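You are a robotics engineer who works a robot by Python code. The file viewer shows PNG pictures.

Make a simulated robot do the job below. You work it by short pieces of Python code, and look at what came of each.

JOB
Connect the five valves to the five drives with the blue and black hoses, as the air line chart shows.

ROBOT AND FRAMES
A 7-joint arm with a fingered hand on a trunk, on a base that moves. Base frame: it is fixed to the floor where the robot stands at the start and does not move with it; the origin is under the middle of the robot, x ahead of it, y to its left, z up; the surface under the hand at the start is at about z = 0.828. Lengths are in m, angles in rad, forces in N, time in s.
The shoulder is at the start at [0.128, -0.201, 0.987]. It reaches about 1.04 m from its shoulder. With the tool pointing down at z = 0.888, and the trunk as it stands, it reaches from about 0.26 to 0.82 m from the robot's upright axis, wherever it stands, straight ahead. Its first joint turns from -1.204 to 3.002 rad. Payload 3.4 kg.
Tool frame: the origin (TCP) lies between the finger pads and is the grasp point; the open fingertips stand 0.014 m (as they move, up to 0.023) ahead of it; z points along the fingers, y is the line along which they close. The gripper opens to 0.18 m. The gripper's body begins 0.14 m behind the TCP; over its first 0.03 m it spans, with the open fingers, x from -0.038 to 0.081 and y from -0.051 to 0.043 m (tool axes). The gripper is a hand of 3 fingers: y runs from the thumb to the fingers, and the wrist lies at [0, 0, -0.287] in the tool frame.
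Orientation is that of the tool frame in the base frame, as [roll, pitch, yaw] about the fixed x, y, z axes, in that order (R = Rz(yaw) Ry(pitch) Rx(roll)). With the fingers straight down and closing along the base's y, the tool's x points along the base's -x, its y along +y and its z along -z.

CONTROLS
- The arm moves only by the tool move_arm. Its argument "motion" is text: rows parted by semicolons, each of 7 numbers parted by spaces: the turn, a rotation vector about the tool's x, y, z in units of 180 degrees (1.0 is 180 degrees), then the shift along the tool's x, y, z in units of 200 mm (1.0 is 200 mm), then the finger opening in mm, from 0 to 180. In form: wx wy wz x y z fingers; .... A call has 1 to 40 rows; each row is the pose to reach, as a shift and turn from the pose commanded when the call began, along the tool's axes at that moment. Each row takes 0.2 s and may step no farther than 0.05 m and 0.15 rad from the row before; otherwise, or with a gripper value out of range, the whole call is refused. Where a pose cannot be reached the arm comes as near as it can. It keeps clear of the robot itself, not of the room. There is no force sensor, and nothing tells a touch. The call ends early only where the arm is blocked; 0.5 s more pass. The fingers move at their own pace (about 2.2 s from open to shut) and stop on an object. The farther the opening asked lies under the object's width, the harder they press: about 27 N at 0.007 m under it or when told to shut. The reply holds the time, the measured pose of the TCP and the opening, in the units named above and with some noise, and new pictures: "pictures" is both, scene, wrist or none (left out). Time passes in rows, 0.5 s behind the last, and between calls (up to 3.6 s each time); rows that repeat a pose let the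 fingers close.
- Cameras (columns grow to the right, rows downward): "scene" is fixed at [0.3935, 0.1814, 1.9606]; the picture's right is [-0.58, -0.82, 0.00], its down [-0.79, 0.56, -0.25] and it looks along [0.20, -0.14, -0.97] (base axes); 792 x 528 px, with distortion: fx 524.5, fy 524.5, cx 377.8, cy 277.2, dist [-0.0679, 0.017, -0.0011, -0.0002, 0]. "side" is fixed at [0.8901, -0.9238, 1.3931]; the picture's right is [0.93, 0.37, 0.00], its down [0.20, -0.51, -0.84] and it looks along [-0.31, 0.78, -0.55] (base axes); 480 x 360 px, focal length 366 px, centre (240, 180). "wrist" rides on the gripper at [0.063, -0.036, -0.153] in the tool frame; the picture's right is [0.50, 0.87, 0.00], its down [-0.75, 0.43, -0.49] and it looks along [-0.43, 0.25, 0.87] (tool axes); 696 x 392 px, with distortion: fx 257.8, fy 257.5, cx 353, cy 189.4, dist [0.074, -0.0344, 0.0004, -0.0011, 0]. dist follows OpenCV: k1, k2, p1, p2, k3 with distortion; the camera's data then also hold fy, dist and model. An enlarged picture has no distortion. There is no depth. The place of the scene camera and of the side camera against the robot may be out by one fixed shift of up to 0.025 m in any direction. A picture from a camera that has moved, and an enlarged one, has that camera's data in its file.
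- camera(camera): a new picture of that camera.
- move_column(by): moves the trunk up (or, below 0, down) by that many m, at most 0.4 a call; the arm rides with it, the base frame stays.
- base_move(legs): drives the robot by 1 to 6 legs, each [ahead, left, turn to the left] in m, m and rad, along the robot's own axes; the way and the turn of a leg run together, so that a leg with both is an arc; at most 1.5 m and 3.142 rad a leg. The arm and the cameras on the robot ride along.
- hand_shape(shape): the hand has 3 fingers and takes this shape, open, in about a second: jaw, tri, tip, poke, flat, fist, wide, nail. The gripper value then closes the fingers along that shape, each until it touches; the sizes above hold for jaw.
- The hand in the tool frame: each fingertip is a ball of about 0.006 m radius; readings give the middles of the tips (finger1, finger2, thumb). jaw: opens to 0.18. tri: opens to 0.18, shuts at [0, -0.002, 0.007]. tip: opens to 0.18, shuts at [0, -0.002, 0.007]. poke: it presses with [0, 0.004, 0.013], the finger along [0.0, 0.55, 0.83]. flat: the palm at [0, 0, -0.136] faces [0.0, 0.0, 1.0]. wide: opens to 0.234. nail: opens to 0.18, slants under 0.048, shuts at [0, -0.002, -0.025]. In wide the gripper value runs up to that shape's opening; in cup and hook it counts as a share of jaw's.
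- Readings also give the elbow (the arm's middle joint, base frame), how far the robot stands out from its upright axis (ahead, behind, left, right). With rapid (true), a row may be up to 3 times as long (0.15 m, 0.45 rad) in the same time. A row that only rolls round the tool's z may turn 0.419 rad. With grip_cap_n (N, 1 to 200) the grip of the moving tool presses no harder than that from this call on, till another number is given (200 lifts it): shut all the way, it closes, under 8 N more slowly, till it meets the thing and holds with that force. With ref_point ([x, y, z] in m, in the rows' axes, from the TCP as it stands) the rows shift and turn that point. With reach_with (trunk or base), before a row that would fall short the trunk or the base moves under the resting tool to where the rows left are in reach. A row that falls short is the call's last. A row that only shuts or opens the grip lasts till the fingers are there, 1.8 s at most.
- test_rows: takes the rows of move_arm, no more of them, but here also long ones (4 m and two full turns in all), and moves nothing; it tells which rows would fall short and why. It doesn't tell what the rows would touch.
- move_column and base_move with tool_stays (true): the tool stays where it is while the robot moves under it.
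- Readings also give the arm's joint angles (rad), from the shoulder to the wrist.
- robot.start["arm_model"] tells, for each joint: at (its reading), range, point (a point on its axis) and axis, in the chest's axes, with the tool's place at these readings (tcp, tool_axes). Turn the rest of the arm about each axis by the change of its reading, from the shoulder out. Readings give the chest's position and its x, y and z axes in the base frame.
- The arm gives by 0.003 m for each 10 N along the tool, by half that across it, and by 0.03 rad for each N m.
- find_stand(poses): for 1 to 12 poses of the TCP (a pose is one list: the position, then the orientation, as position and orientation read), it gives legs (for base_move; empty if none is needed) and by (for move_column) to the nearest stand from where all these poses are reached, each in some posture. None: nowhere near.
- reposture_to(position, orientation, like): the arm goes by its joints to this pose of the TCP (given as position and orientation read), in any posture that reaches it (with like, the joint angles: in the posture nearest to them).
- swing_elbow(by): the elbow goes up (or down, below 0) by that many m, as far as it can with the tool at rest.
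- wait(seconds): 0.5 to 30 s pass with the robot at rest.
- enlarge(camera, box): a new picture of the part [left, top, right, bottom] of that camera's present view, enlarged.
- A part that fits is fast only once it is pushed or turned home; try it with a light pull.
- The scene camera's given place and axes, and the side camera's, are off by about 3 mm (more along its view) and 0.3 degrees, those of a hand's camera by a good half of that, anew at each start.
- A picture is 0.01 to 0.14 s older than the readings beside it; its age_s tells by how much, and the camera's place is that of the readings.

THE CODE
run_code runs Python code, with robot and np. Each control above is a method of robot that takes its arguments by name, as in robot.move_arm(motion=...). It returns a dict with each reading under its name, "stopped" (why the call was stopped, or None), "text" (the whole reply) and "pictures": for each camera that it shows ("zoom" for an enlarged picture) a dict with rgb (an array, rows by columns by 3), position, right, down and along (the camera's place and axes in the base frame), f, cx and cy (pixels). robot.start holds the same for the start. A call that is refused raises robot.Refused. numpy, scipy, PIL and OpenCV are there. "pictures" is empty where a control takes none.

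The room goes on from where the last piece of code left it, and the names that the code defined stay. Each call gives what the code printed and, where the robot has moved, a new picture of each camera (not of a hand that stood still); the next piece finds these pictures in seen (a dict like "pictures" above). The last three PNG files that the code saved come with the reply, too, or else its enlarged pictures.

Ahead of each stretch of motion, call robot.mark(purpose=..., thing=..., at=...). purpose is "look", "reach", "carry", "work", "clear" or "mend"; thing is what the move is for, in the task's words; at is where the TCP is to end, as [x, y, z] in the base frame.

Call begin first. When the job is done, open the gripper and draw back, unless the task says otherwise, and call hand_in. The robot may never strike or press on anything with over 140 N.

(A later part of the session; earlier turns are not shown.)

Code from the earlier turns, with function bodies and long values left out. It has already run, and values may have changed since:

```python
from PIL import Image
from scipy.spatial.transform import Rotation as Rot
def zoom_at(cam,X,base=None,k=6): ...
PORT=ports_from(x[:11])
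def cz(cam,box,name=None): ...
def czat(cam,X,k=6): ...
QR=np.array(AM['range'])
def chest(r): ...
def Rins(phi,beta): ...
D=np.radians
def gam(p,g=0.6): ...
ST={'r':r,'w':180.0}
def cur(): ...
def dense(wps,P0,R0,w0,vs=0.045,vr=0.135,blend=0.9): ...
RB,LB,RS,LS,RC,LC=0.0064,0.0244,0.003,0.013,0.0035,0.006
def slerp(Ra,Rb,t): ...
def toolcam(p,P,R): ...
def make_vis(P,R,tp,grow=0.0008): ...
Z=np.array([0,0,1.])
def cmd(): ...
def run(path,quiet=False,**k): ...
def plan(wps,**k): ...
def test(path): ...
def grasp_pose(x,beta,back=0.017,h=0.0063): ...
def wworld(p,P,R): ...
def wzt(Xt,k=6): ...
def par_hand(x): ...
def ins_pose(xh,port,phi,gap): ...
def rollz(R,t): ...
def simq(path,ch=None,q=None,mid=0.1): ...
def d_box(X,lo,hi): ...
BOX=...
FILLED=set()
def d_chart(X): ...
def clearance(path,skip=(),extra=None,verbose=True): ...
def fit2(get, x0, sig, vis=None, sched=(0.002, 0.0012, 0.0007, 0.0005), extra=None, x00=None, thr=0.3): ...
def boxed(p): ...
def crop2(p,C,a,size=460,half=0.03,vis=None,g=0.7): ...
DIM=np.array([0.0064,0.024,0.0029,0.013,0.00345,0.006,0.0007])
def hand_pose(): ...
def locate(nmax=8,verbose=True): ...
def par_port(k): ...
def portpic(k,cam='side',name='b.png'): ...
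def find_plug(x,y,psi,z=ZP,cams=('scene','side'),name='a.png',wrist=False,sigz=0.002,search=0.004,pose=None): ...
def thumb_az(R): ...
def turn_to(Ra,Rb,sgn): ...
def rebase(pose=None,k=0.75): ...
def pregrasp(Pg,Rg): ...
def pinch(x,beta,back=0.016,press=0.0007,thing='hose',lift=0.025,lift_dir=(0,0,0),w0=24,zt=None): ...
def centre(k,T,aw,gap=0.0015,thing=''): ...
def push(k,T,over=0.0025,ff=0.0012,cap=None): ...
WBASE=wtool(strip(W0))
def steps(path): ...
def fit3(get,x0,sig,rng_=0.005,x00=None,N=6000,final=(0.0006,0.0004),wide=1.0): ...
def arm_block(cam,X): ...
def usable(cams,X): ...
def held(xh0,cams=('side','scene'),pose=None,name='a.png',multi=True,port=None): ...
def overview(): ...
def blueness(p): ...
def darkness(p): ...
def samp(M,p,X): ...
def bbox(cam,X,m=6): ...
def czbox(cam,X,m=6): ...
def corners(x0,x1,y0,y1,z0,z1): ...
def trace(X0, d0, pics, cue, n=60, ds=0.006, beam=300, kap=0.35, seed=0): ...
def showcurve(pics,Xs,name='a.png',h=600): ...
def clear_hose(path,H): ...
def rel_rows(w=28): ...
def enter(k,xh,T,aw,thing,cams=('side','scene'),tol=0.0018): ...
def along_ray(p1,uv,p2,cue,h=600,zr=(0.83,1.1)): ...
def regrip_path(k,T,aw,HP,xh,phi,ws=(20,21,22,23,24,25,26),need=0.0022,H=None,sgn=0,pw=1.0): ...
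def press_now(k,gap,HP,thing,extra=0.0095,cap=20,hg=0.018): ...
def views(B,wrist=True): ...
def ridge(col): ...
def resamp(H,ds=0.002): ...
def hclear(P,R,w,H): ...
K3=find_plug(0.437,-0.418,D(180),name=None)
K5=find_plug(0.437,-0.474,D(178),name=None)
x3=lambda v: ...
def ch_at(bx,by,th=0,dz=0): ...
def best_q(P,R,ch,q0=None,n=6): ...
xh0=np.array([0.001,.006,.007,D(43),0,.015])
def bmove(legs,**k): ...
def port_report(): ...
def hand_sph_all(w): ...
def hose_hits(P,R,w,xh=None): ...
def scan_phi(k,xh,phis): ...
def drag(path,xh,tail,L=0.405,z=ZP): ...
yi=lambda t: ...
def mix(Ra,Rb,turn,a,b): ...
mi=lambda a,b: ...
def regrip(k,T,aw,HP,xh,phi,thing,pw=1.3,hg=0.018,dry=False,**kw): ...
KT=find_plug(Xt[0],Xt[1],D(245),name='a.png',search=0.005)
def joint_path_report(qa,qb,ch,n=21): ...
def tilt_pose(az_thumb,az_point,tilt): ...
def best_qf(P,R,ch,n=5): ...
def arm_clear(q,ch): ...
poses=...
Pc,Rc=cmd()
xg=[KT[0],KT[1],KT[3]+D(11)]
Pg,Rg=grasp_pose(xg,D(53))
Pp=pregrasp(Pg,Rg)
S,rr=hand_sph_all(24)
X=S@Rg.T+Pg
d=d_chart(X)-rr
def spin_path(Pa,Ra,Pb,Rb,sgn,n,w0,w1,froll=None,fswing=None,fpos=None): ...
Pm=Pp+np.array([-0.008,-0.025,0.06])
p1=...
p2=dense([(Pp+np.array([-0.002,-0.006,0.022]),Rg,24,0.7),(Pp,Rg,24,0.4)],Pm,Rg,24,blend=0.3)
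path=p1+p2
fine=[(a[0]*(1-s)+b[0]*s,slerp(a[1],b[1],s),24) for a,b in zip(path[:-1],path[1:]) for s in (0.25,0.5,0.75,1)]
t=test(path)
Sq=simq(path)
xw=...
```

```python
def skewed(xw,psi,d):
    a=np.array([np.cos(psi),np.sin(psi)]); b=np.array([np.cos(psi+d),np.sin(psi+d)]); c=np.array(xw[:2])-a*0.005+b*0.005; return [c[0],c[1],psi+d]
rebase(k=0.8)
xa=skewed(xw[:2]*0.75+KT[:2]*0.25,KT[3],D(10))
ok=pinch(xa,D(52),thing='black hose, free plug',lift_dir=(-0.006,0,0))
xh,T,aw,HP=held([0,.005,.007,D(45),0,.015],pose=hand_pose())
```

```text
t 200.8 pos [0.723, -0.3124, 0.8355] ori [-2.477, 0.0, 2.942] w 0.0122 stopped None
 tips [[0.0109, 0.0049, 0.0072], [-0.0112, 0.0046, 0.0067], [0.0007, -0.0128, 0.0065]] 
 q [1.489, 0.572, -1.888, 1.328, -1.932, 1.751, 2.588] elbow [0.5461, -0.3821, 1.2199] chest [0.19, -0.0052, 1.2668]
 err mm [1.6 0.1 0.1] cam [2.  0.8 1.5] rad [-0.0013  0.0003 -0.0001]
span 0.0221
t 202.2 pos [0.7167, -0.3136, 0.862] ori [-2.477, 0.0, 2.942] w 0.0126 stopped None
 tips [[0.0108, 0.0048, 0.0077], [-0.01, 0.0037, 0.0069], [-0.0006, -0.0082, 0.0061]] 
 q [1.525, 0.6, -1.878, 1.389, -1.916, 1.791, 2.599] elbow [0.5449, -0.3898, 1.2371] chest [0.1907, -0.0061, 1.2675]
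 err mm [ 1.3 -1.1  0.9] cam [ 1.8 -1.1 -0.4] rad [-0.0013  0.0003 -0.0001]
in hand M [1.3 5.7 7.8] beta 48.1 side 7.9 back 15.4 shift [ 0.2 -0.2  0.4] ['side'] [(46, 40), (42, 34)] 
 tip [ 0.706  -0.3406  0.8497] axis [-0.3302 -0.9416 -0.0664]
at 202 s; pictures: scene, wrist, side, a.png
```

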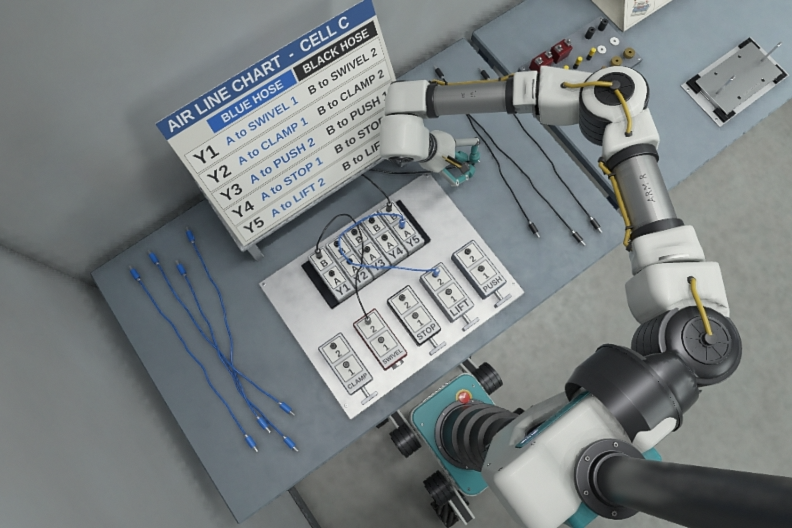

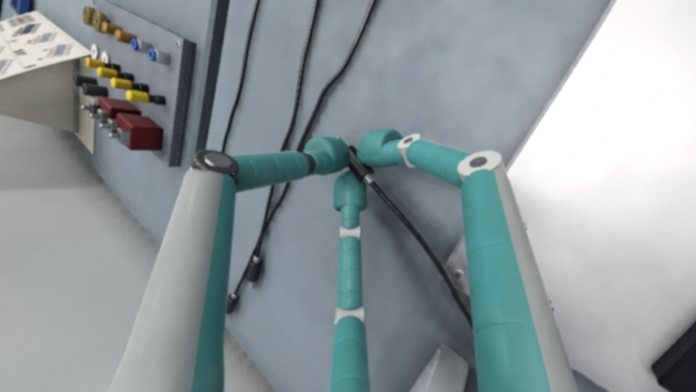

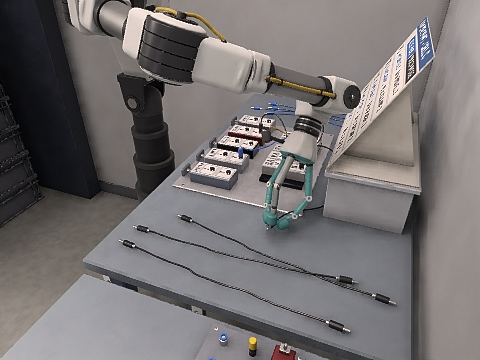

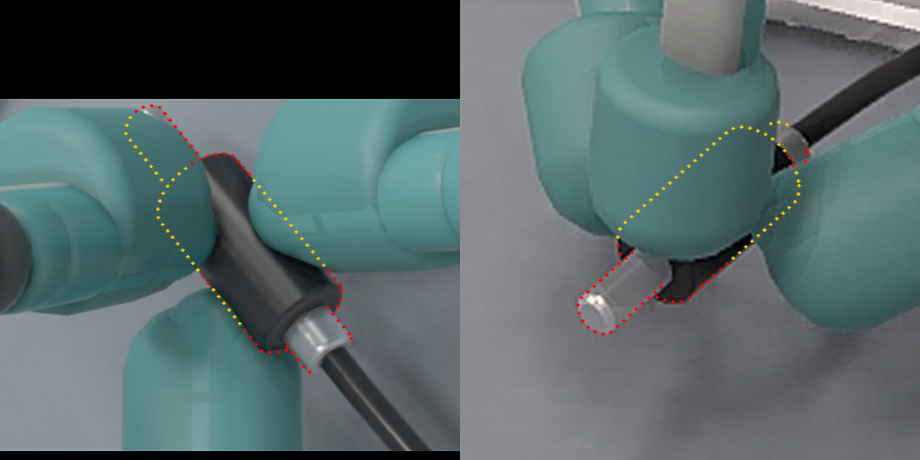

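```python
k='LIFT1'; Pc,Rc=cmd()
for ph in (245,252,260):
    Pi,Ri=ins_pose(xh,PORT[k],D(ph),0.008); turn=turn_to(Rc,Ri,0); mi=lambda a,b:mix(Rc,Ri,turn,a,b)
    wps=[(np.array([0.675,-0.315,0.94]),mi(0.2,0.1),9),(np.array([0.57,-0.24,1.0]),mi(0.75,0.6),9),(Pi+np.array([0.0,-0.02,0.07]),Ri,9),(Pi,Ri,9,0.45)]
    path=plan(wps,blend=0.6); print(ph,np.degrees(turn)); clearance(path+[(Pi-Z*0.017,Ri,23)],skip=(k,)); t=test(path); S=simq(path); print(S[-1],S[:,6].max())
```

```text
245 -22.24458092492676
clear mm: [('LIFT', np.float64(5.5), 17), ('PUSH', np.float64(15.4), 17), ('LIFT2', np.float64(20.7), 17), ('PUSH1', np.float64(36.3), 17), ('stand', np.float64(39.2), 0)]
17 rows: would fall short: row 12, 13, 14, 15, 16, 17 (row 12: joint 4 at its end (1 is at the shoulder); short by 0.019 m and 0.052 rad; the last pose is in reach with the trunk moved by 0.05 m; with reach_with the robot looks for a place from which the rows are in reach)

[ 1.9206  1.6708 -2.5356  2.4833 -2.0961  0.3537  2.972   0.0312  0.1985 -0.5876  1.2349] 2.9719700000000002
252 -15.244580924926789
clear mm: [('LIFT', np.float64(5.5), 17), ('PUSH', np.float64(14.7), 17), ('LIFT2', np.float64(18.4), 17), ('PUSH1', np.float64(28.4), 17), ('stand', np.float64(39.3), 0)]
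17 rows: would fall short: row 13, 16, 17 (row 13: joint 4 at its end (1 is at the shoulder); short by 0.011 m and 0.017 rad; another posture of the arm reaches the last pose; with reach_with the robot looks for a place from which the rows are in reach)

[ 0.6822  1.5629 -1.2699  2.4833 -2.0869  0.3742  2.972   0.0144  0.2375 -0.5873  1.2455] 2.9719700000000002
260 -7.244580924926777
clear mm: [('LIFT', np.float64(5.5), 17), ('PUSH', np.float64(14.0), 17), ('LIFT2', np.float64(15.8), 17), ('PUSH1', np.float64(19.6), 17), ('stand', np.float64(39.4), 0)]
17 rows: every row is in reach

[ 0.8017  1.5246 -1.4385  2.3802 -1.7585  0.3372  2.5309  0.0001  0.2471 -0.5856  1.234 ] 2.596198487569958
at 202 s; pictures: scene, wrist, side
```

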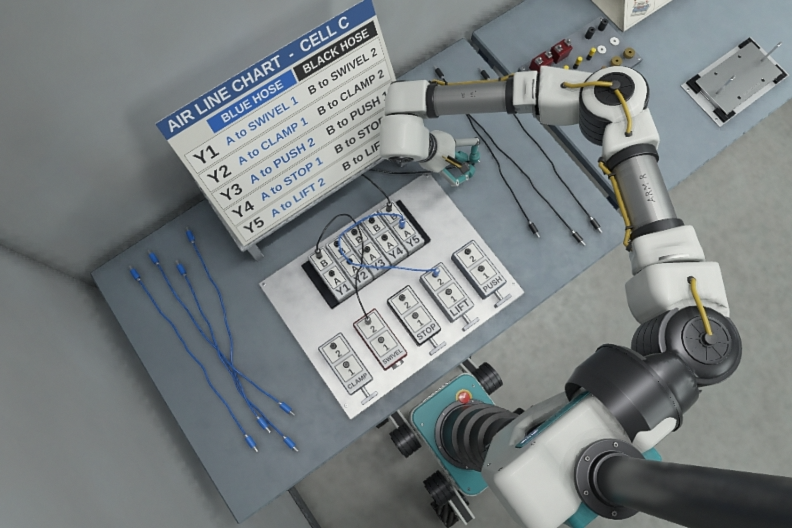

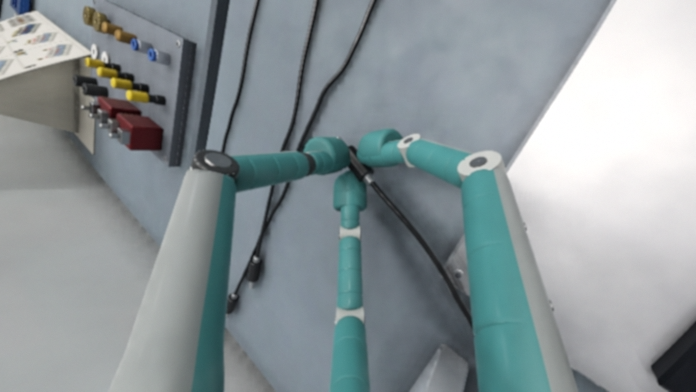

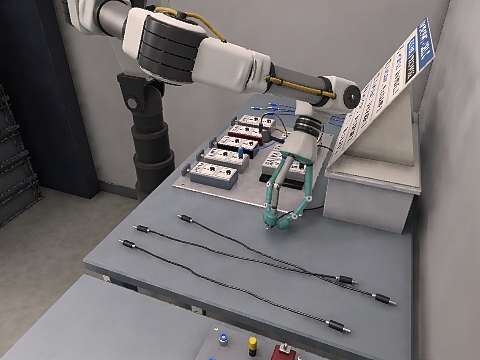

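```python
Pi,Ri=ins_pose(xh,PORT[k],D(265),0.008); turn=turn_to(Rc,Ri,0); mi=lambda a,b:mix(Rc,Ri,turn,a,b)
wps=[(np.array([0.675,-0.315,0.94]),mi(0.2,0.1),9),(np.array([0.57,-0.24,1.0]),mi(0.75,0.6),9),(Pi+np.array([0.0,-0.02,0.07]),Ri,9),(Pi,Ri,9,0.45)]
path=plan(wps,blend=0.6); clearance(path+[(Pi-Z*0.017,Ri,23)],skip=(k,)); t=test(path+[(Pi-Z*0.02,Ri,9)]); S=simq(path); print(S[-1])
if 'every row' in t:
    robot.mark(purpose='carry',thing='black hose plug to LIFT 1',at=list(map(float,Pi)))
    r=run(path); xh,T,aw,HP=held(xh); print((T-PORT[k])*1000)
    pS=cz('side',[180,90,350,230]); Image.fromarray(gam(pS,0.7)).resize((1020,840),Image.BICUBIC).save('b.png')
```

```text
clear mm: [('LIFT', np.float64(5.5), 17), ('PUSH', np.float64(13.8), 17), ('LIFT2', np.float64(14.4), 17), ('PUSH1', np.float64(14.9), 17), ('stand', np.float64(39.4), 0)]
18 rows: every row is in reach

[ 0.8095  1.5157 -1.4673  2.331  -1.5044  0.3569  2.2062  0.0001  0.2492 -0.5851  1.2312]
t 206.8 pos [0.4964, -0.1035, 0.9064] ori [2.301, 0.137, 2.903] w 0.0122 stopped None
 tips [[0.0116, 0.004, 0.0063], [-0.0102, 0.0037, 0.0073], [-0.0006, -0.0082, 0.0061]] 
 q [1.225, 1.518, -1.878, 2.347, -1.534, 0.342, 2.251] elbow [0.2563, -0.5835, 1.2376] chest [0.1871, -0.0066, 1.2642]
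 err mm [-0.8 -2.7 -1.5] cam [-0.3 -1.  -2.3] rad [0.0016 0.     0.0003]
rings [('PUSH1', [-1.8, -0.3]), ('SWIVEL1', [-1.2, -0.7])] 
 corr [1.1 0.1 0.5] [-0.0011 -0.0002  0.0005] res 0.2
in hand M [1.3 6.2 7.6] beta 51.4 side 7.4 back 16.1 shift [-0.1 -0.3  0.5] ['side', 'scene'] [(44, 27), (28, 21), (36, 19)] 
 tip [ 0.4988 -0.0944  0.8767] axis [-0.0054 -0.0573 -0.9983]
[ 0.5582 -3.1662  6.242 ]
at 207 s; pictures: scene, wrist, side, a.png, b.png
```

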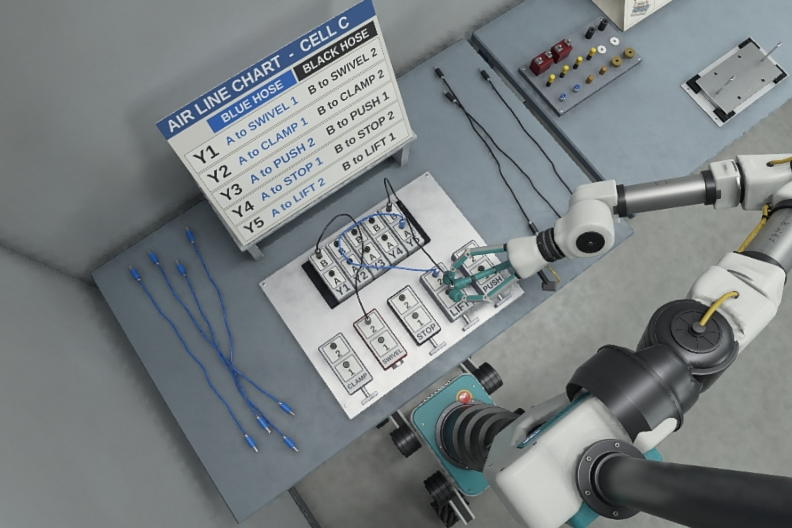

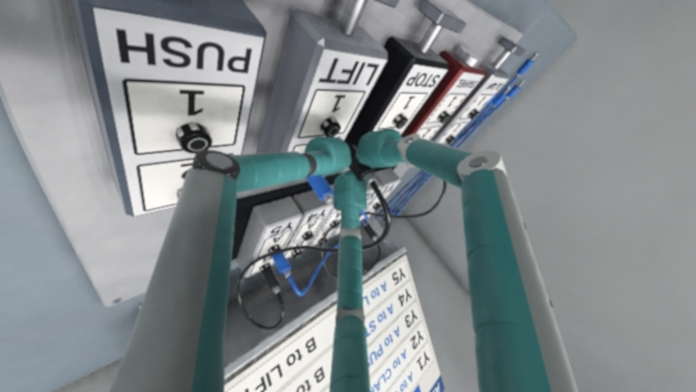

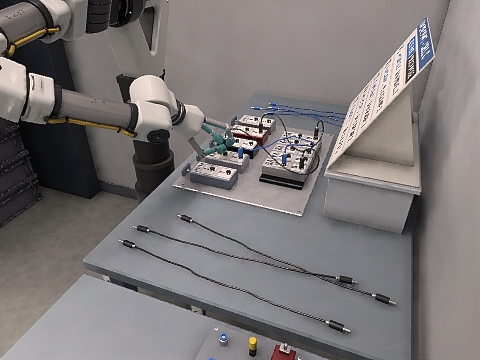

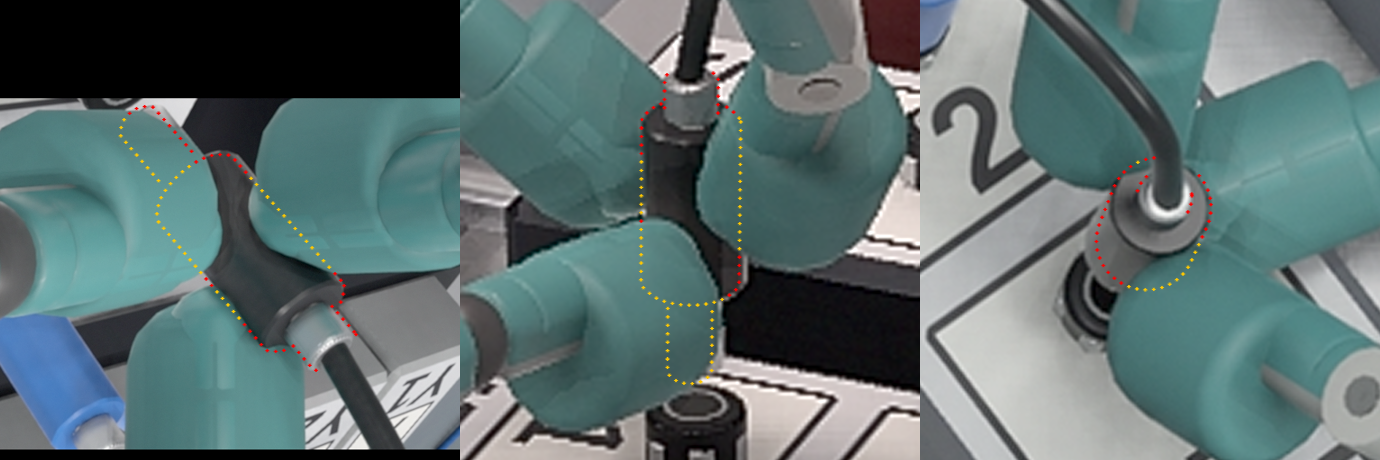

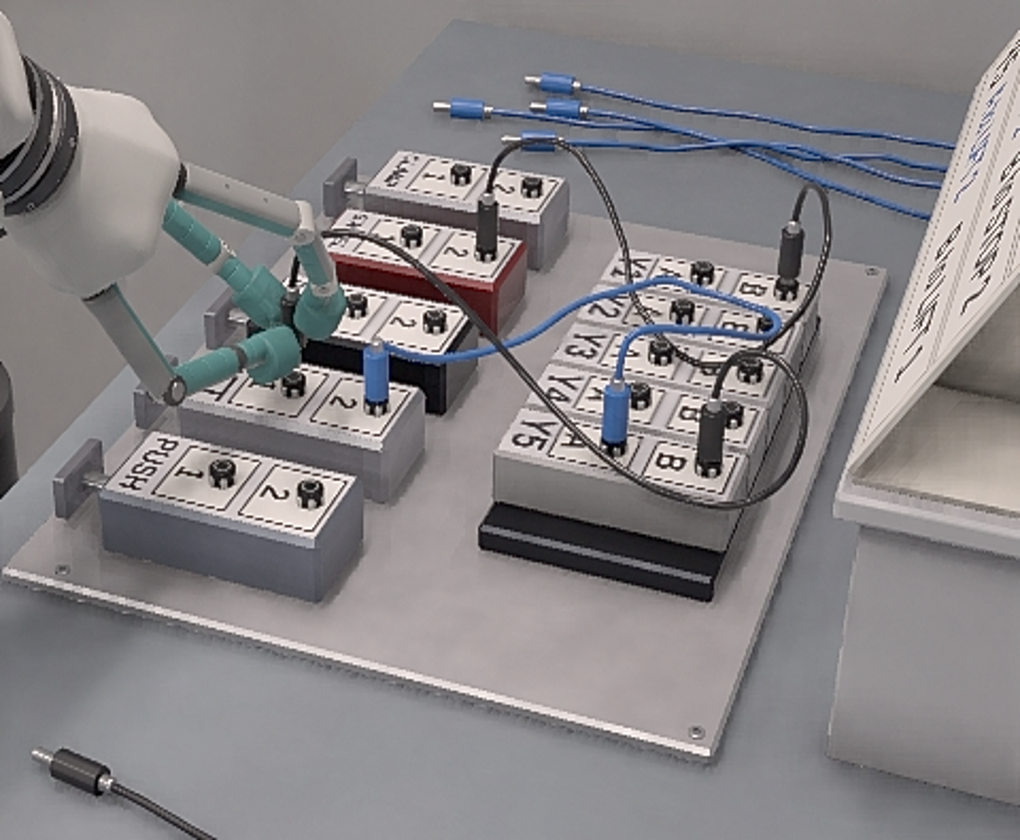

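```python
def held_multi(xh0,HP,cams=('side','scene'),port=None,starts=((42,4),(46,7),(50,7)),name='a.png'):
    P,R=HP; tp=np.array(ST['r']['fingertips']); M=(tp[0]+tp[1])/2; cams=usable(cams,P+R@M)
    pics=[boxed(wzt(M+[0,0.002,0.002]))]+[boxed(toolcam(czat(c,P+R@M),P,R)) for c in cams]
    vis0=make_vis(np.zeros(3),np.eye(3),tp,grow=0.0003)
    vis=vis0 if port is None else (lambda o,X:vis0(o,X)*((X@R.T+P)[:,2]>PORT[port][2]+0.002))
    def get(x):
        C,a=par_hand(x); return [(p,C+(x[6:9] if i else 0),a,DIM,vis) for i,p in enumerate(pics)]
    sig=np.array([.0008,.0015,.0006,.04,.04,.002,.0005,.0005,.0005]); out=[]; ims=[]
    for b,s in starts:
        x,q,o=fit3(get,np.r_[xh0[:3],D(b),D(s),xh0[5],0,0,0],sig); C,a=par_hand(x); T=P+R@(C+a*LS+x[6:9]*0.5)
        print(np.round(x[:3]*1000,1),'beta %.1f side %.1f back %.1f'%(np.degrees(x[3]),np.degrees(x[4]),x[5]*1000),np.round(x[6:]*1000,1),q,np.round(T,4),R@a); out.append((x[:6],T,R@a))
        ims.append(np.hstack([crop2(p,C_,a_,vis=vis) for p,C_,a_,_,_ in get(x)]))
    Image.fromarray(np.vstack(ims)).save(name); return out
out=held_multi(xh,HP,starts=((41,4),(45,7))); print(PORT[k])
```

```text
[0.8 7.2 7.9] beta 42.4 side 5.7 back 17.7 [0.3 0.7 0.4] [(42, 27), (38, 18), (47, 15)] [ 0.5012 -0.0888  0.876 ] [ 0.0588  0.088  -0.9944]
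[1.2 6.7 7.7] beta 49.3 side 8.6 back 16.3 [-0.1 -0.4  0.3] [(47, 32), (29, 24), (36, 17)] [ 0.4985 -0.0929  0.8767] [-0.0177 -0.0175 -0.9997]
[ 0.4983 -0.0912  0.8704]
at 207 s; pictures: a.png
```

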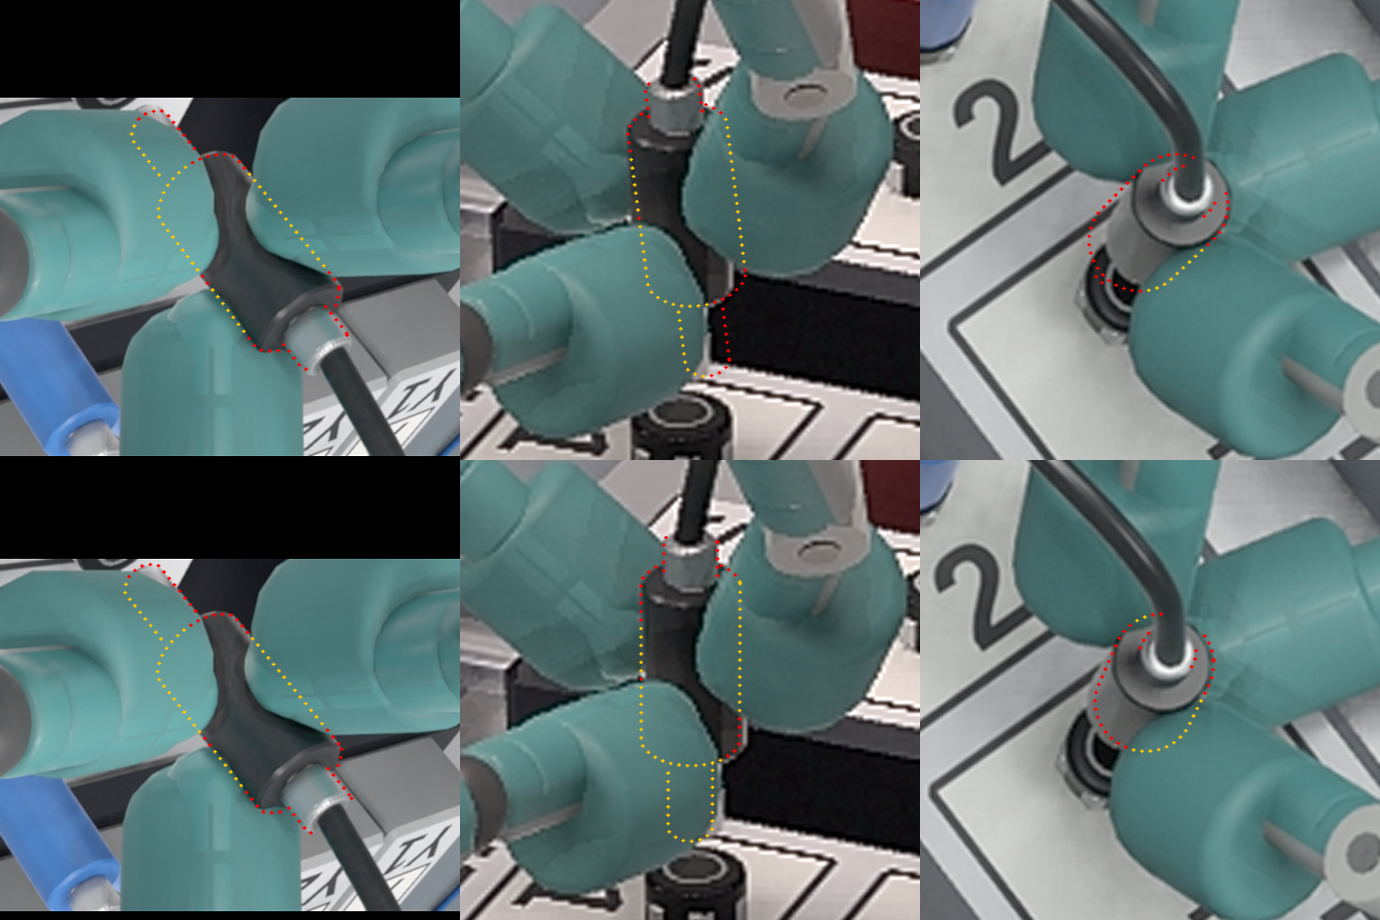

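```python
def held2(xh0,HP,cams=('side','scene'),port=None,name='a.png',starts=None,size=620):
    P,R=HP; tp=np.array(ST['r']['fingertips']); M=(tp[0]+tp[1])/2; cams=usable(cams,P+R@M)
    pics=[boxed(wzt(M+[0,0.002,0.002]))]+[boxed(toolcam(czat(c,P+R@M),P,R)) for c in cams]
    vis0=make_vis(np.zeros(3),np.eye(3),tp,grow=0.0003)
    vis=vis0 if port is None else (lambda o,X:vis0(o,X)*((X@R.T+P)[:,2]>PORT[port][2]+0.002))
    def get(x):
        C,a=par_hand(x); return [(p,C+(x[6:9] if i else 0),a,DIM,vis) for i,p in enumerate(pics)]
    sig=np.array([.0008,.0015,.0008,.08,.05,.002,.0005,.0005,.0005]); x00=np.r_[xh0[:6],0,0,0]; res=[]; rs=np.random.default_rng(0)
    for i in range(starts or 10):
        x0=x00+(rs.normal(size=9)*np.array([.0003,.0005,.0005,.03,.015,.0008,.0002,.0002,.0002]) if i else 0)
        x,q,o=fit2(get,x0,sig,sched=(0.0012,0.0008,0.0005,0.0004),x00=x00); res.append((sum(b for a,b in q)-0.3*sum(a-b for a,b in q),x,q))
    res.sort(key=lambda r_:-r_[0])
    for s,x,q in res[:3]:
        C,a=par_hand(x); T=P+R@(C+a*LS+x[6:9]*0.5); print(round(s),np.round(x[:3]*1000,1),'beta %.1f side %.1f back %.1f'%(np.degrees(x[3]),np.degrees(x[4]),x[5]*1000),np.round(x[6:]*1000,1),q,np.round(T,4),np.round(R@a,3))
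    x=res[0][1]; C,a=par_hand(x); T=P+R@(C+a*LS+x[6:9]*0.5)
    if name: Image.fromarray(np.hstack([crop2(p,C_,a_,size,vis=vis) for p,C_,a_,_,_ in get(x)])).save(name)
    return x[:6],T,R@a,HP
xh_,T,aw,_=held2(np.array([0.001,0.006,0.0078,D(47),D(7.5),0.016]),HP,starts=14); print((T-PORT[k])*1000)
```

```text
71 [1.3 6.6 8.1] beta 47.9 side 7.6 back 16.5 [-0.1  0.1  0.6] [(47, 34), (29, 21), (37, 26)] [ 0.4993 -0.0918  0.8762] [ 0.005  0.002 -1.   ]
70 [1.5 6.1 7.8] beta 46.8 side 7.5 back 16.3 [-0.3  0.3  0.7] [(45, 33), (29, 24), (36, 22)] [ 0.4993 -0.0917  0.8763] [ 0.012  0.021 -1.   ]
69 [1.3 6.6 8.1] beta 47.7 side 7.4 back 16.7 [-0.1  0.2  0.5] [(47, 29), (28, 23), (38, 27)] [ 0.4994 -0.0917  0.8762] [ 0.009  0.005 -1.   ]
[ 0.9919 -0.6451  5.7736]
at 207 s; pictures: a.png
```

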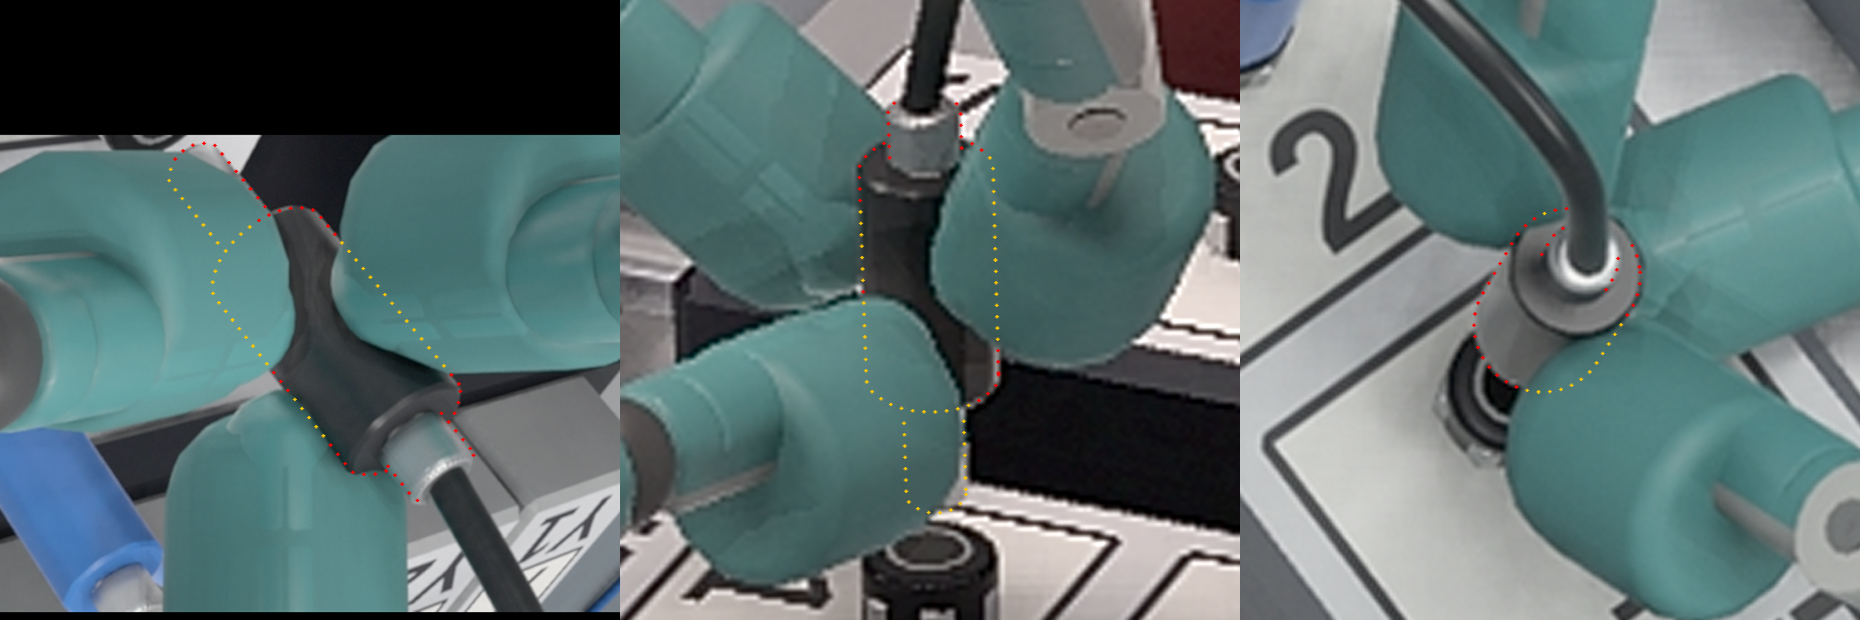

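```python
xh=xh_
def enter(k,xh,T,aw,HP,thing,cams=('side','scene'),tol=0.0018):
    e=T-PORT[k]
    if np.hypot(*e[:2])>0.0016 or np.hypot(*aw[:2])>0.03:
        centre(k,T,aw,thing=thing); HP=locate(); xh,T,aw,HP=held2(xh,HP,cams=cams,starts=6,size=460); e=T-PORT[k]; print('at mouth',e*1000)
        if np.hypot(*e[:2])>tol or np.hypot(*aw[:2])>0.05: print('not centred'); return False,xh,T,aw,HP
    else: robot.mark(purpose='work',thing=thing,at=list(map(float,cmd()[0]-e-Z*0.008)))
    ST['free_off']=(HP[0]-cmd()[0],HP[1]@cmd()[1].T)
    push(k,T,over=0.001)
    HP=locate(); x1,T1,aw1,_=held(xh,cams=cams,pose=HP,name=None,port=k); xh,T,aw,HP=held2((np.array(xh)+x1)/2,HP,cams=cams,port=k,name='b.png',starts=8,size=460); e=T-PORT[k]; print('after push',e*1000,'off',(HP[0]-cmd()[0])*1000)
    return (e[2]<-0.0037 and np.hypot(*e[:2])<0.0018),xh,T,aw,HP
ok,xh,T,aw,HP=enter(k,xh,T,aw,HP,'black hose plug into LIFT 1'); print(ok)
```

```text
t 208.2 pos [0.497, -0.1017, 0.8907] ori [2.299, 0.139, 2.902] w 0.0122 stopped None
 tips [[0.0112, 0.0072, 0.0071], [-0.0098, 0.0062, 0.0071], [0.0002, -0.0073, 0.0054]] 
 q [1.196, 1.499, -1.895, 2.321, -1.532, 0.304, 2.22] elbow [0.2615, -0.5816, 1.2328] chest [0.1868, -0.0066, 1.2642]
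 err mm [ 0.9 -0.3 -1.4] cam [ 0.9 -1.2 -1.2] rad [ 0.003  -0.0024 -0.0005]
rings [] 
 corr [0. 0. 0.] [0. 0. 0.] res None
in hand M [1.  8.  7.4] beta 51.0 side 9.8 back 15.7 shift [-0.8  0.1 -0.8] ['side', 'scene'] [(35, 23), (36, 27), (32, 21)] 
 tip [ 0.4976 -0.0926  0.8637] axis [-0.0431 -0.0372 -0.9984]
68 [1.1 7.4 7.6] beta 47.8 side 9.8 back 15.2 [-0.6  0.6 -0.1] [(36, 29), (35, 29), (31, 18)] [ 0.498  -0.091   0.8635] [-0.029  0.016 -0.999]
61 [1.  7.5 7.6] beta 49.0 side 10.1 back 15.2 [-0.4  0.7  0.2] [(34, 27), (34, 23), (31, 20)] [ 0.4977 -0.0913  0.8635] [-0.039 -0.003 -0.999]
58 [1.  7.4 7.6] beta 49.3 side 10.4 back 15.2 [-0.3  0.6  0.2] [(34, 28), (32, 22), (31, 17)] [ 0.4974 -0.0915  0.8635] [-0.046 -0.007 -0.999]
after push [-0.2912  0.189  -6.8655] off [ 1.0042 -0.7073 -1.0251]
True
at 208 s; pictures: scene, wrist, side, b.png
```

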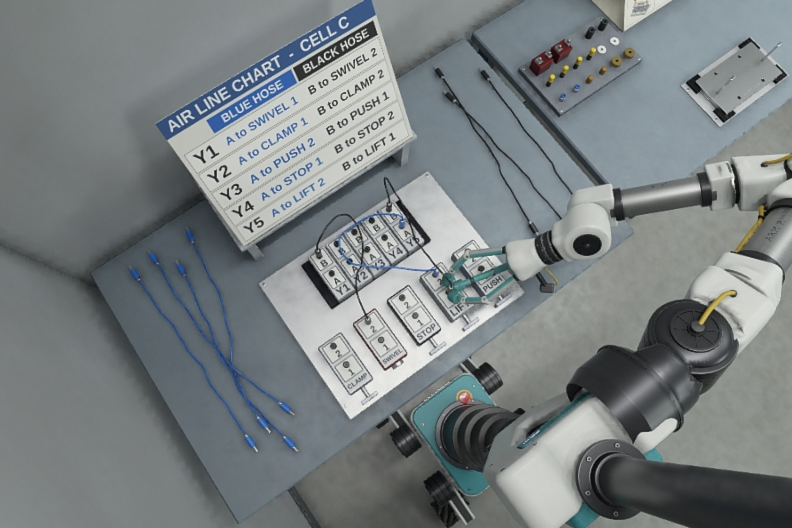

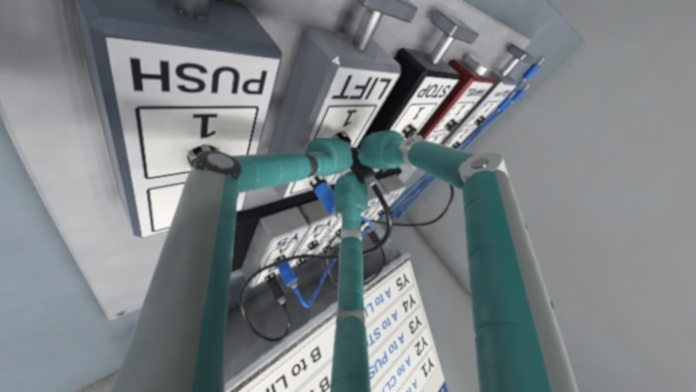

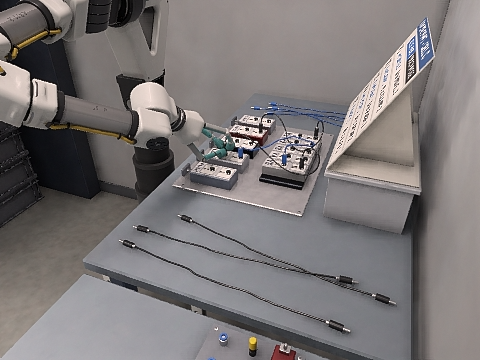

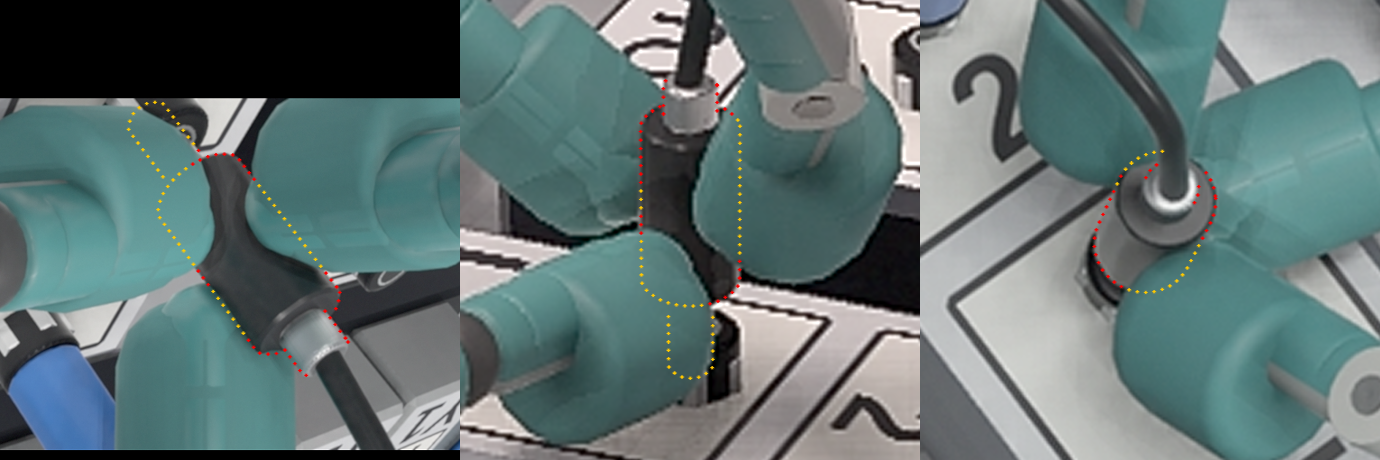

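```python
for ph in (255,265,275,285):
    print(ph); regrip(k,T,aw,HP,xh,D(ph),'',dry=True,pw=1.0)
    print(simq(regrip_path(k,T,aw,HP,xh,D(ph),ws=(23,)))[-1])
```

```text
255
w 23 plug clear [1.5 1.8 2.2 2.6 3.2 3.8 4.5 5.1]
clear mm: [('LIFT', np.float64(5.7), 0), ('LIFT2', np.float64(7.0), 7), ('PUSH', np.float64(13.6), 0), ('PUSH1', np.float64(14.6), 0), ('board', np.float64(39.7), 0)]
8 rows: would fall short: row 8 (row 8: joint 6, 7 at its end (1 is at the shoulder); short by 0.002 m and 0.105 rad; another posture of the arm reaches the last pose; with reach_with the robot looks for a place from which the rows are in reach)

[{}, {}, {}, {}]
w 23 plug clear [1.5 1.8 2.2 2.6 3.2 3.8 4.5 5.1]
[ 0.7045  0.6935 -0.7982  2.235  -2.0264  1.9771  2.972   0.0261  0.4176 -0.43    1.0354]
265
w 23 plug clear [1.5 1.8 2.2 2.6 3.2 3.8 4.5 5.1]
clear mm: [('LIFT', np.float64(5.7), 0), ('LIFT2', np.float64(10.7), 5), ('PUSH', np.float64(13.6), 0), ('PUSH1', np.float64(14.6), 0), ('board', np.float64(39.7), 0)]
8 rows: every row is in reach

[{}, {}, {}, {}]
w 23 plug clear [1.5 1.8 2.2 2.6 3.2 3.8 4.5 5.1]
[ 0.8484  0.6751 -0.9582  2.2459 -1.9795  1.973   2.972   0.0001  0.4498 -0.4216  1.0612]
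275
w 23 plug clear [1.5 1.8 2.2 2.6 3.2 3.8 4.5 5.1]
clear mm: [('LIFT', np.float64(5.7), 0), ('LIFT2', np.float64(11.4), 3), ('PUSH', np.float64(13.6), 0), ('PUSH1', np.float64(14.6), 0), ('board', np.float64(39.7), 0)]
8 rows: every row is in reach

[{}, {}, {}, {}]
w 23 plug clear [1.5 1.8 2.2 2.6 3.2 3.8 4.5 5.1]
[ 1.2799  0.7742 -1.4474  2.234  -1.8069  1.6318  2.9284  0.0001  0.4886 -0.4478  1.1744]
285
w 23 plug clear [1.5 1.8 2.2 2.7 3.2 3.8 4.5 5.1]
clear mm: [('LIFT', np.float64(5.7), 0), ('LIFT2', np.float64(11.6), 3), ('PUSH', np.float64(13.6), 0), ('PUSH1', np.float64(14.6), 0), ('board', np.float64(39.7), 0)]
8 rows: every row is in reach

[{}, {}, {}, {}]
w 23 plug clear [1.5 1.8 2.2 2.7 3.2 3.8 4.5 5.1]
[ 1.3246  0.7756 -1.4972  2.2334 -1.7928  1.5987  2.7627  0.0001  0.4916 -0.4481  1.1857]
at 208 s; pictures: scene, wrist, side
```

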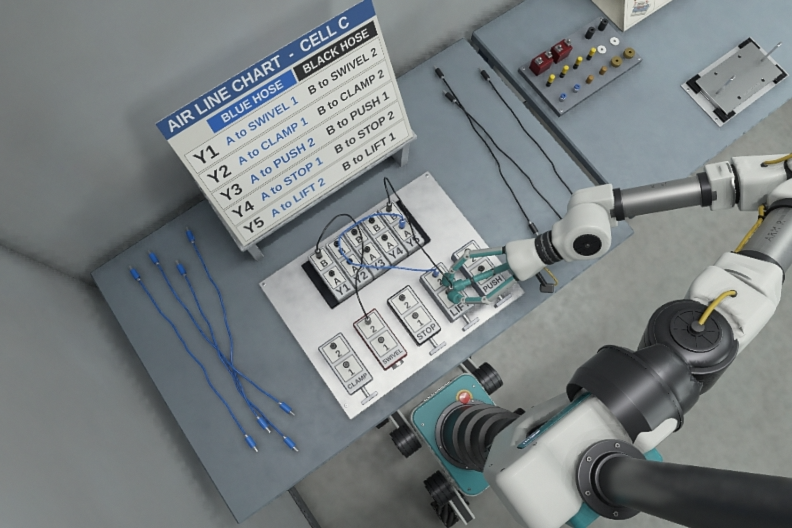

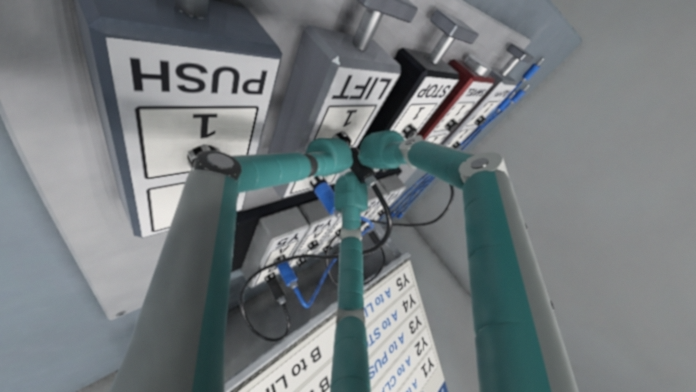

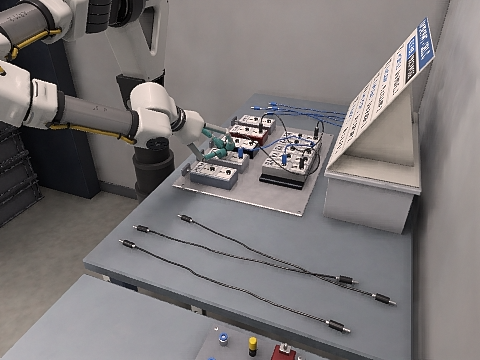

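```python
HP2,xs=regrip(k,T,aw,HP,xh,D(279),'black hose plug in LIFT 1: regrip to press it home',pw=1.0)
```

```text
w 23 plug clear [1.5 1.8 2.2 2.6 3.2 3.8 4.5 5.1]
clear mm: [('LIFT', np.float64(5.7), 0), ('LIFT2', np.float64(11.4), 3), ('PUSH', np.float64(13.6), 0), ('PUSH1', np.float64(14.6), 0), ('board', np.float64(39.7), 0)]
8 rows: every row is in reach

[{}, {}, {}, {}]
t 211.3 pos [0.4969, -0.0902, 0.9009] ori [3.141, 0.002, -2.987] w 0.0241 stopped None
 tips [[0.015, 0.0096, 0.0072], [-0.0158, 0.0079, 0.0068], [0.0003, -0.0181, 0.0069]] 
 q [1.663, 0.728, -1.869, 2.255, -1.7, 1.346, 2.96] elbow [0.5183, -0.4341, 1.2707] chest [0.191, -0.0053, 1.2614]
 err mm [-1.4  1.  -0.4] cam [-0.2  1.6 -2.7] rad [ 0.0009 -0.0019 -0.0025]
rings [('PUSH1', [-0.9, 0.3]), ('PUSH2', [-1.0, 0.2]), ('STOP1', [-0.6, -0.4]), ('STOP2', [-0.9, -0.4]), ('Y4A', [-1.4, -0.4]), ('Y3A', [-1.4, -0.6]), ('Y4B', [-1.6, -0.5])] 
 corr [ 0.6 -0.1  0.7] [0.0001 0.     0.0011] res 0.2
off target [-0.0162  1.1929 -0.86  ]
LIFT1 gap mm 0.3 tilt [-0.035 -0.077] off [-0.5  0.2] ['side', 'scene'] [(28, 17), (30, 6), (40, 16)]
at 212 s; pictures: scene, wrist, side, a.png
```

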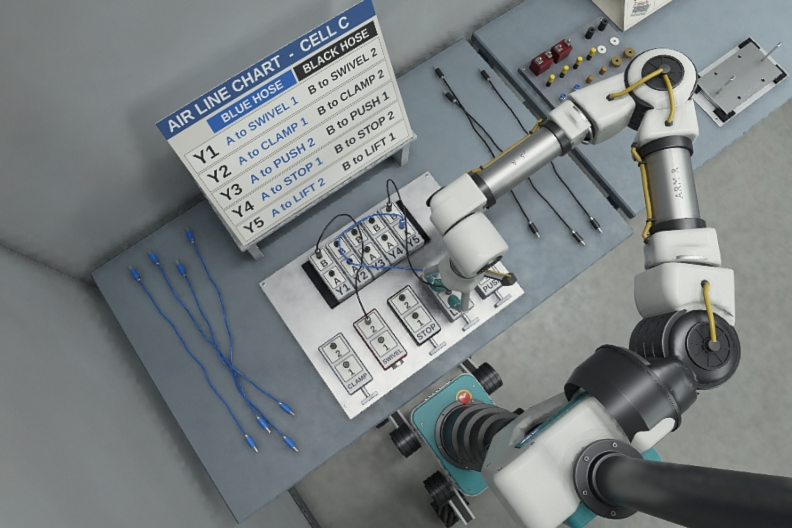

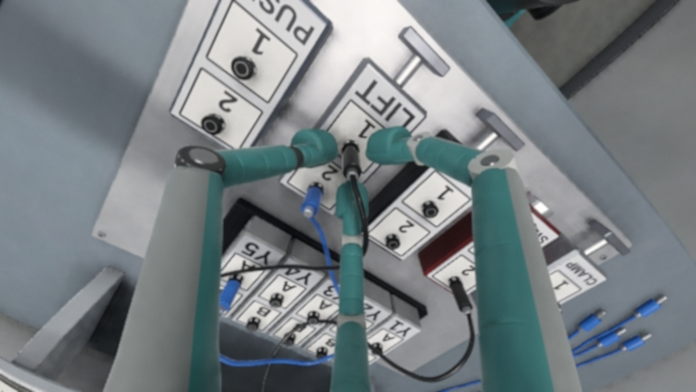

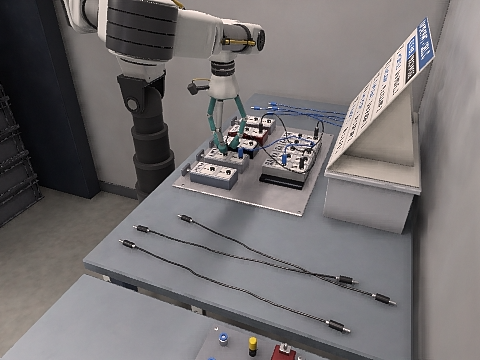

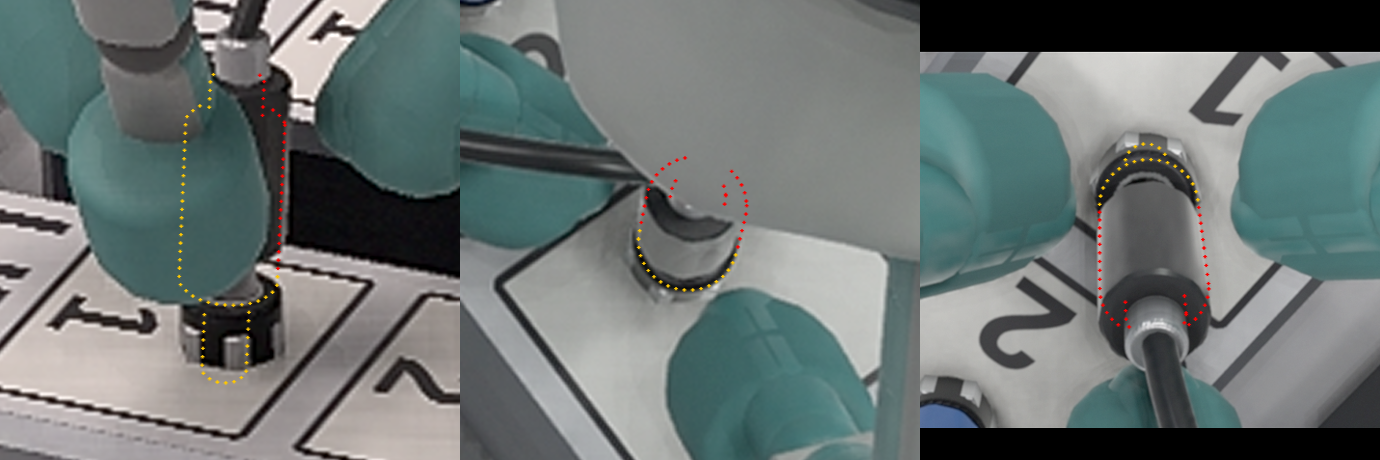

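```python
def seated2(k,g0,pose=None,cams=('side','scene'),wrist=True,name='a.png',gs=(0,-0.0015,0.0015),size=460,verbose=True):
    P,R=hand_pose() if pose is None else pose; tp=np.array(ST['r']['fingertips']); vis=make_vis(P,R,tp,grow=0.0003); X=PORT[k]+Z*0.014; cams=usable(cams,X)
    pics=[boxed(czat(c,X)) for c in cams]
    if wrist: pics.append(boxed(wworld(zoom_at('wrist',X,wworld(WBASE,P,R)),P,R)))
    pf=par_port(k); top=PORT[k][2]
    def vis2(o,X): return vis(o,X)*(X[:,2]>top+0.002)
    get=lambda x:[(p,*pf(x),DIM,vis2) for p in pics]; sig=np.array([.003,.07,.07,.0003,.0003]); res=[]
    for dg in gs:
        for tx,ty in [(0,0),(0.06,0),(-0.06,0),(0,0.06),(0,-0.06)]:
            x0=np.array([g0+dg,tx,ty,0,0]); x,q,o=fit2(get,x0,sig,sched=(0.0015,0.0009,0.0005,0.0004),x00=np.array([g0,0,0,0,0])); res.append((sum(b for a,b in q)-0.3*sum(a-b for a,b in q),x,q))
    res.sort(key=lambda r_:-r_[0]); s,x,q=res[0]
    if verbose: print(k,'gap mm %.1f'%(x[0]*1000),'tilt',np.round(x[1:3],3),'off',np.round(x[3:]*1000,1),cams,q,'others',[(round(r_[0]),round(r_[1][0]*1000,1)) for r_ in res[:4]])
    im=np.hstack([crop2(p,C,a,size,vis=vis2) for p,C,a,_,_ in get(x)])
    if name: Image.fromarray(im).save(name)
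    return x,im
xs,im=seated2(k,0.006,pose=HP2,cams=('side',))
```

```text
LIFT1 gap mm 6.5 tilt [-0.043 -0.089] off [-0.4 -0. ] ['side'] [(37, 23), (59, 51)] others [(67, np.float64(6.5)), (61, np.float64(6.4)), (46, np.float64(6.0)), (44, np.float64(6.0))]
at 216 s; pictures: a.png
```

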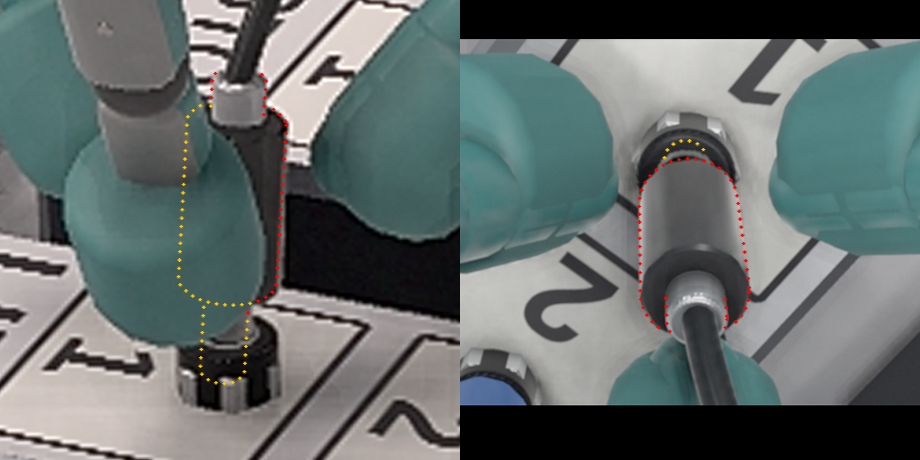

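```python
def press_now(k,xs,HP,thing,extra=0.0095,cap=20,hg=0.018):
    gap=xs[0]; P,R=HP; Rn=Rins(thumb_az(R),0); Pn=PORT[k]+Z*(gap+hg+0.0068); lean=-np.r_[xs[1:3],0]*(gap+hg)*0.5
    ST['cmd']=(P,R); Pn[2]=np.clip(P[2],Pn[2]-0.002,Pn[2]+0.001); tot=gap+extra; n=max(3,int(np.ceil(tot/0.0048)))
    robot.mark(purpose='work',thing=thing,at=list(map(float,Pn-Z*gap)))
    path=[(Pn+lean,Rn,ST['w']-3),(Pn+lean,Rn,4)]+[(Pn-Z*tot*((i+1)/n)**1.2,Rn,4) for i in range(n)]
    r=run(path,grip_cap_n=cap); FILLED.add(k); HP=locate(); off=(HP[0]-cmd()[0])*1000; print('arm gave mm',off,'went down',(Pn[2]-HP[0][2])*1000); return HP
HP=press_now(k,xs,HP2,'black hose plug in LIFT 1')
xs,im=seated2(k,0.001,pose=HP,cams=('side',),gs=(-0.001,0.001,0.003)); portpic(k);
```

```text
t 218.2 pos [0.4969, -0.0921, 0.8896] ori [-3.138, -0.002, -2.987] w 0.0141 stopped None
 tips [[0.0085, 0.0041, 0.0054], [-0.0095, 0.0054, 0.0059], [0.0001, -0.0084, 0.0047]] 
 q [1.644, 0.726, -1.878, 2.243, -1.719, 1.34, 2.953] elbow [0.5191, -0.4316, 1.2648] chest [0.1895, -0.0052, 1.2628]
 err mm [-1.4 -0.9  5.1] cam [ 0.6 -0.3  7.6] rad [-0.0039  0.0014 -0.0011]
rings [('PUSH1', [-0.6, -0.4]), ('PUSH2', [-0.5, -0.5]), ('STOP1', [-0.4, -0.5]), ('STOP2', [-0.4, -0.4]), ('Y4A', [-0.0, -0.4]), ('Y3A', [-0.0, -0.4]), ('Y4B', [0.3, -0.5]), ('Y3B', [0.3, -0.4])] 
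 corr [ 0.6  0.4 -0. ] [0.0001 0.0017 0.0011] res 0.2
arm gave mm [ 0.0584 -0.4737  6.2249] went down 9.787246808930172
LIFT1 gap mm 0.4 tilt [-0.017 -0.083] off [-0.1 -0.1] ['side'] [(12, 9), (27, 22)] others [(29, np.float64(0.4)), (28, np.float64(1.5)), (27, np.float64(0.4)), (24, np.float64(1.4))]
at 218 s; pictures: scene, wrist, side, a.png, b.png
```

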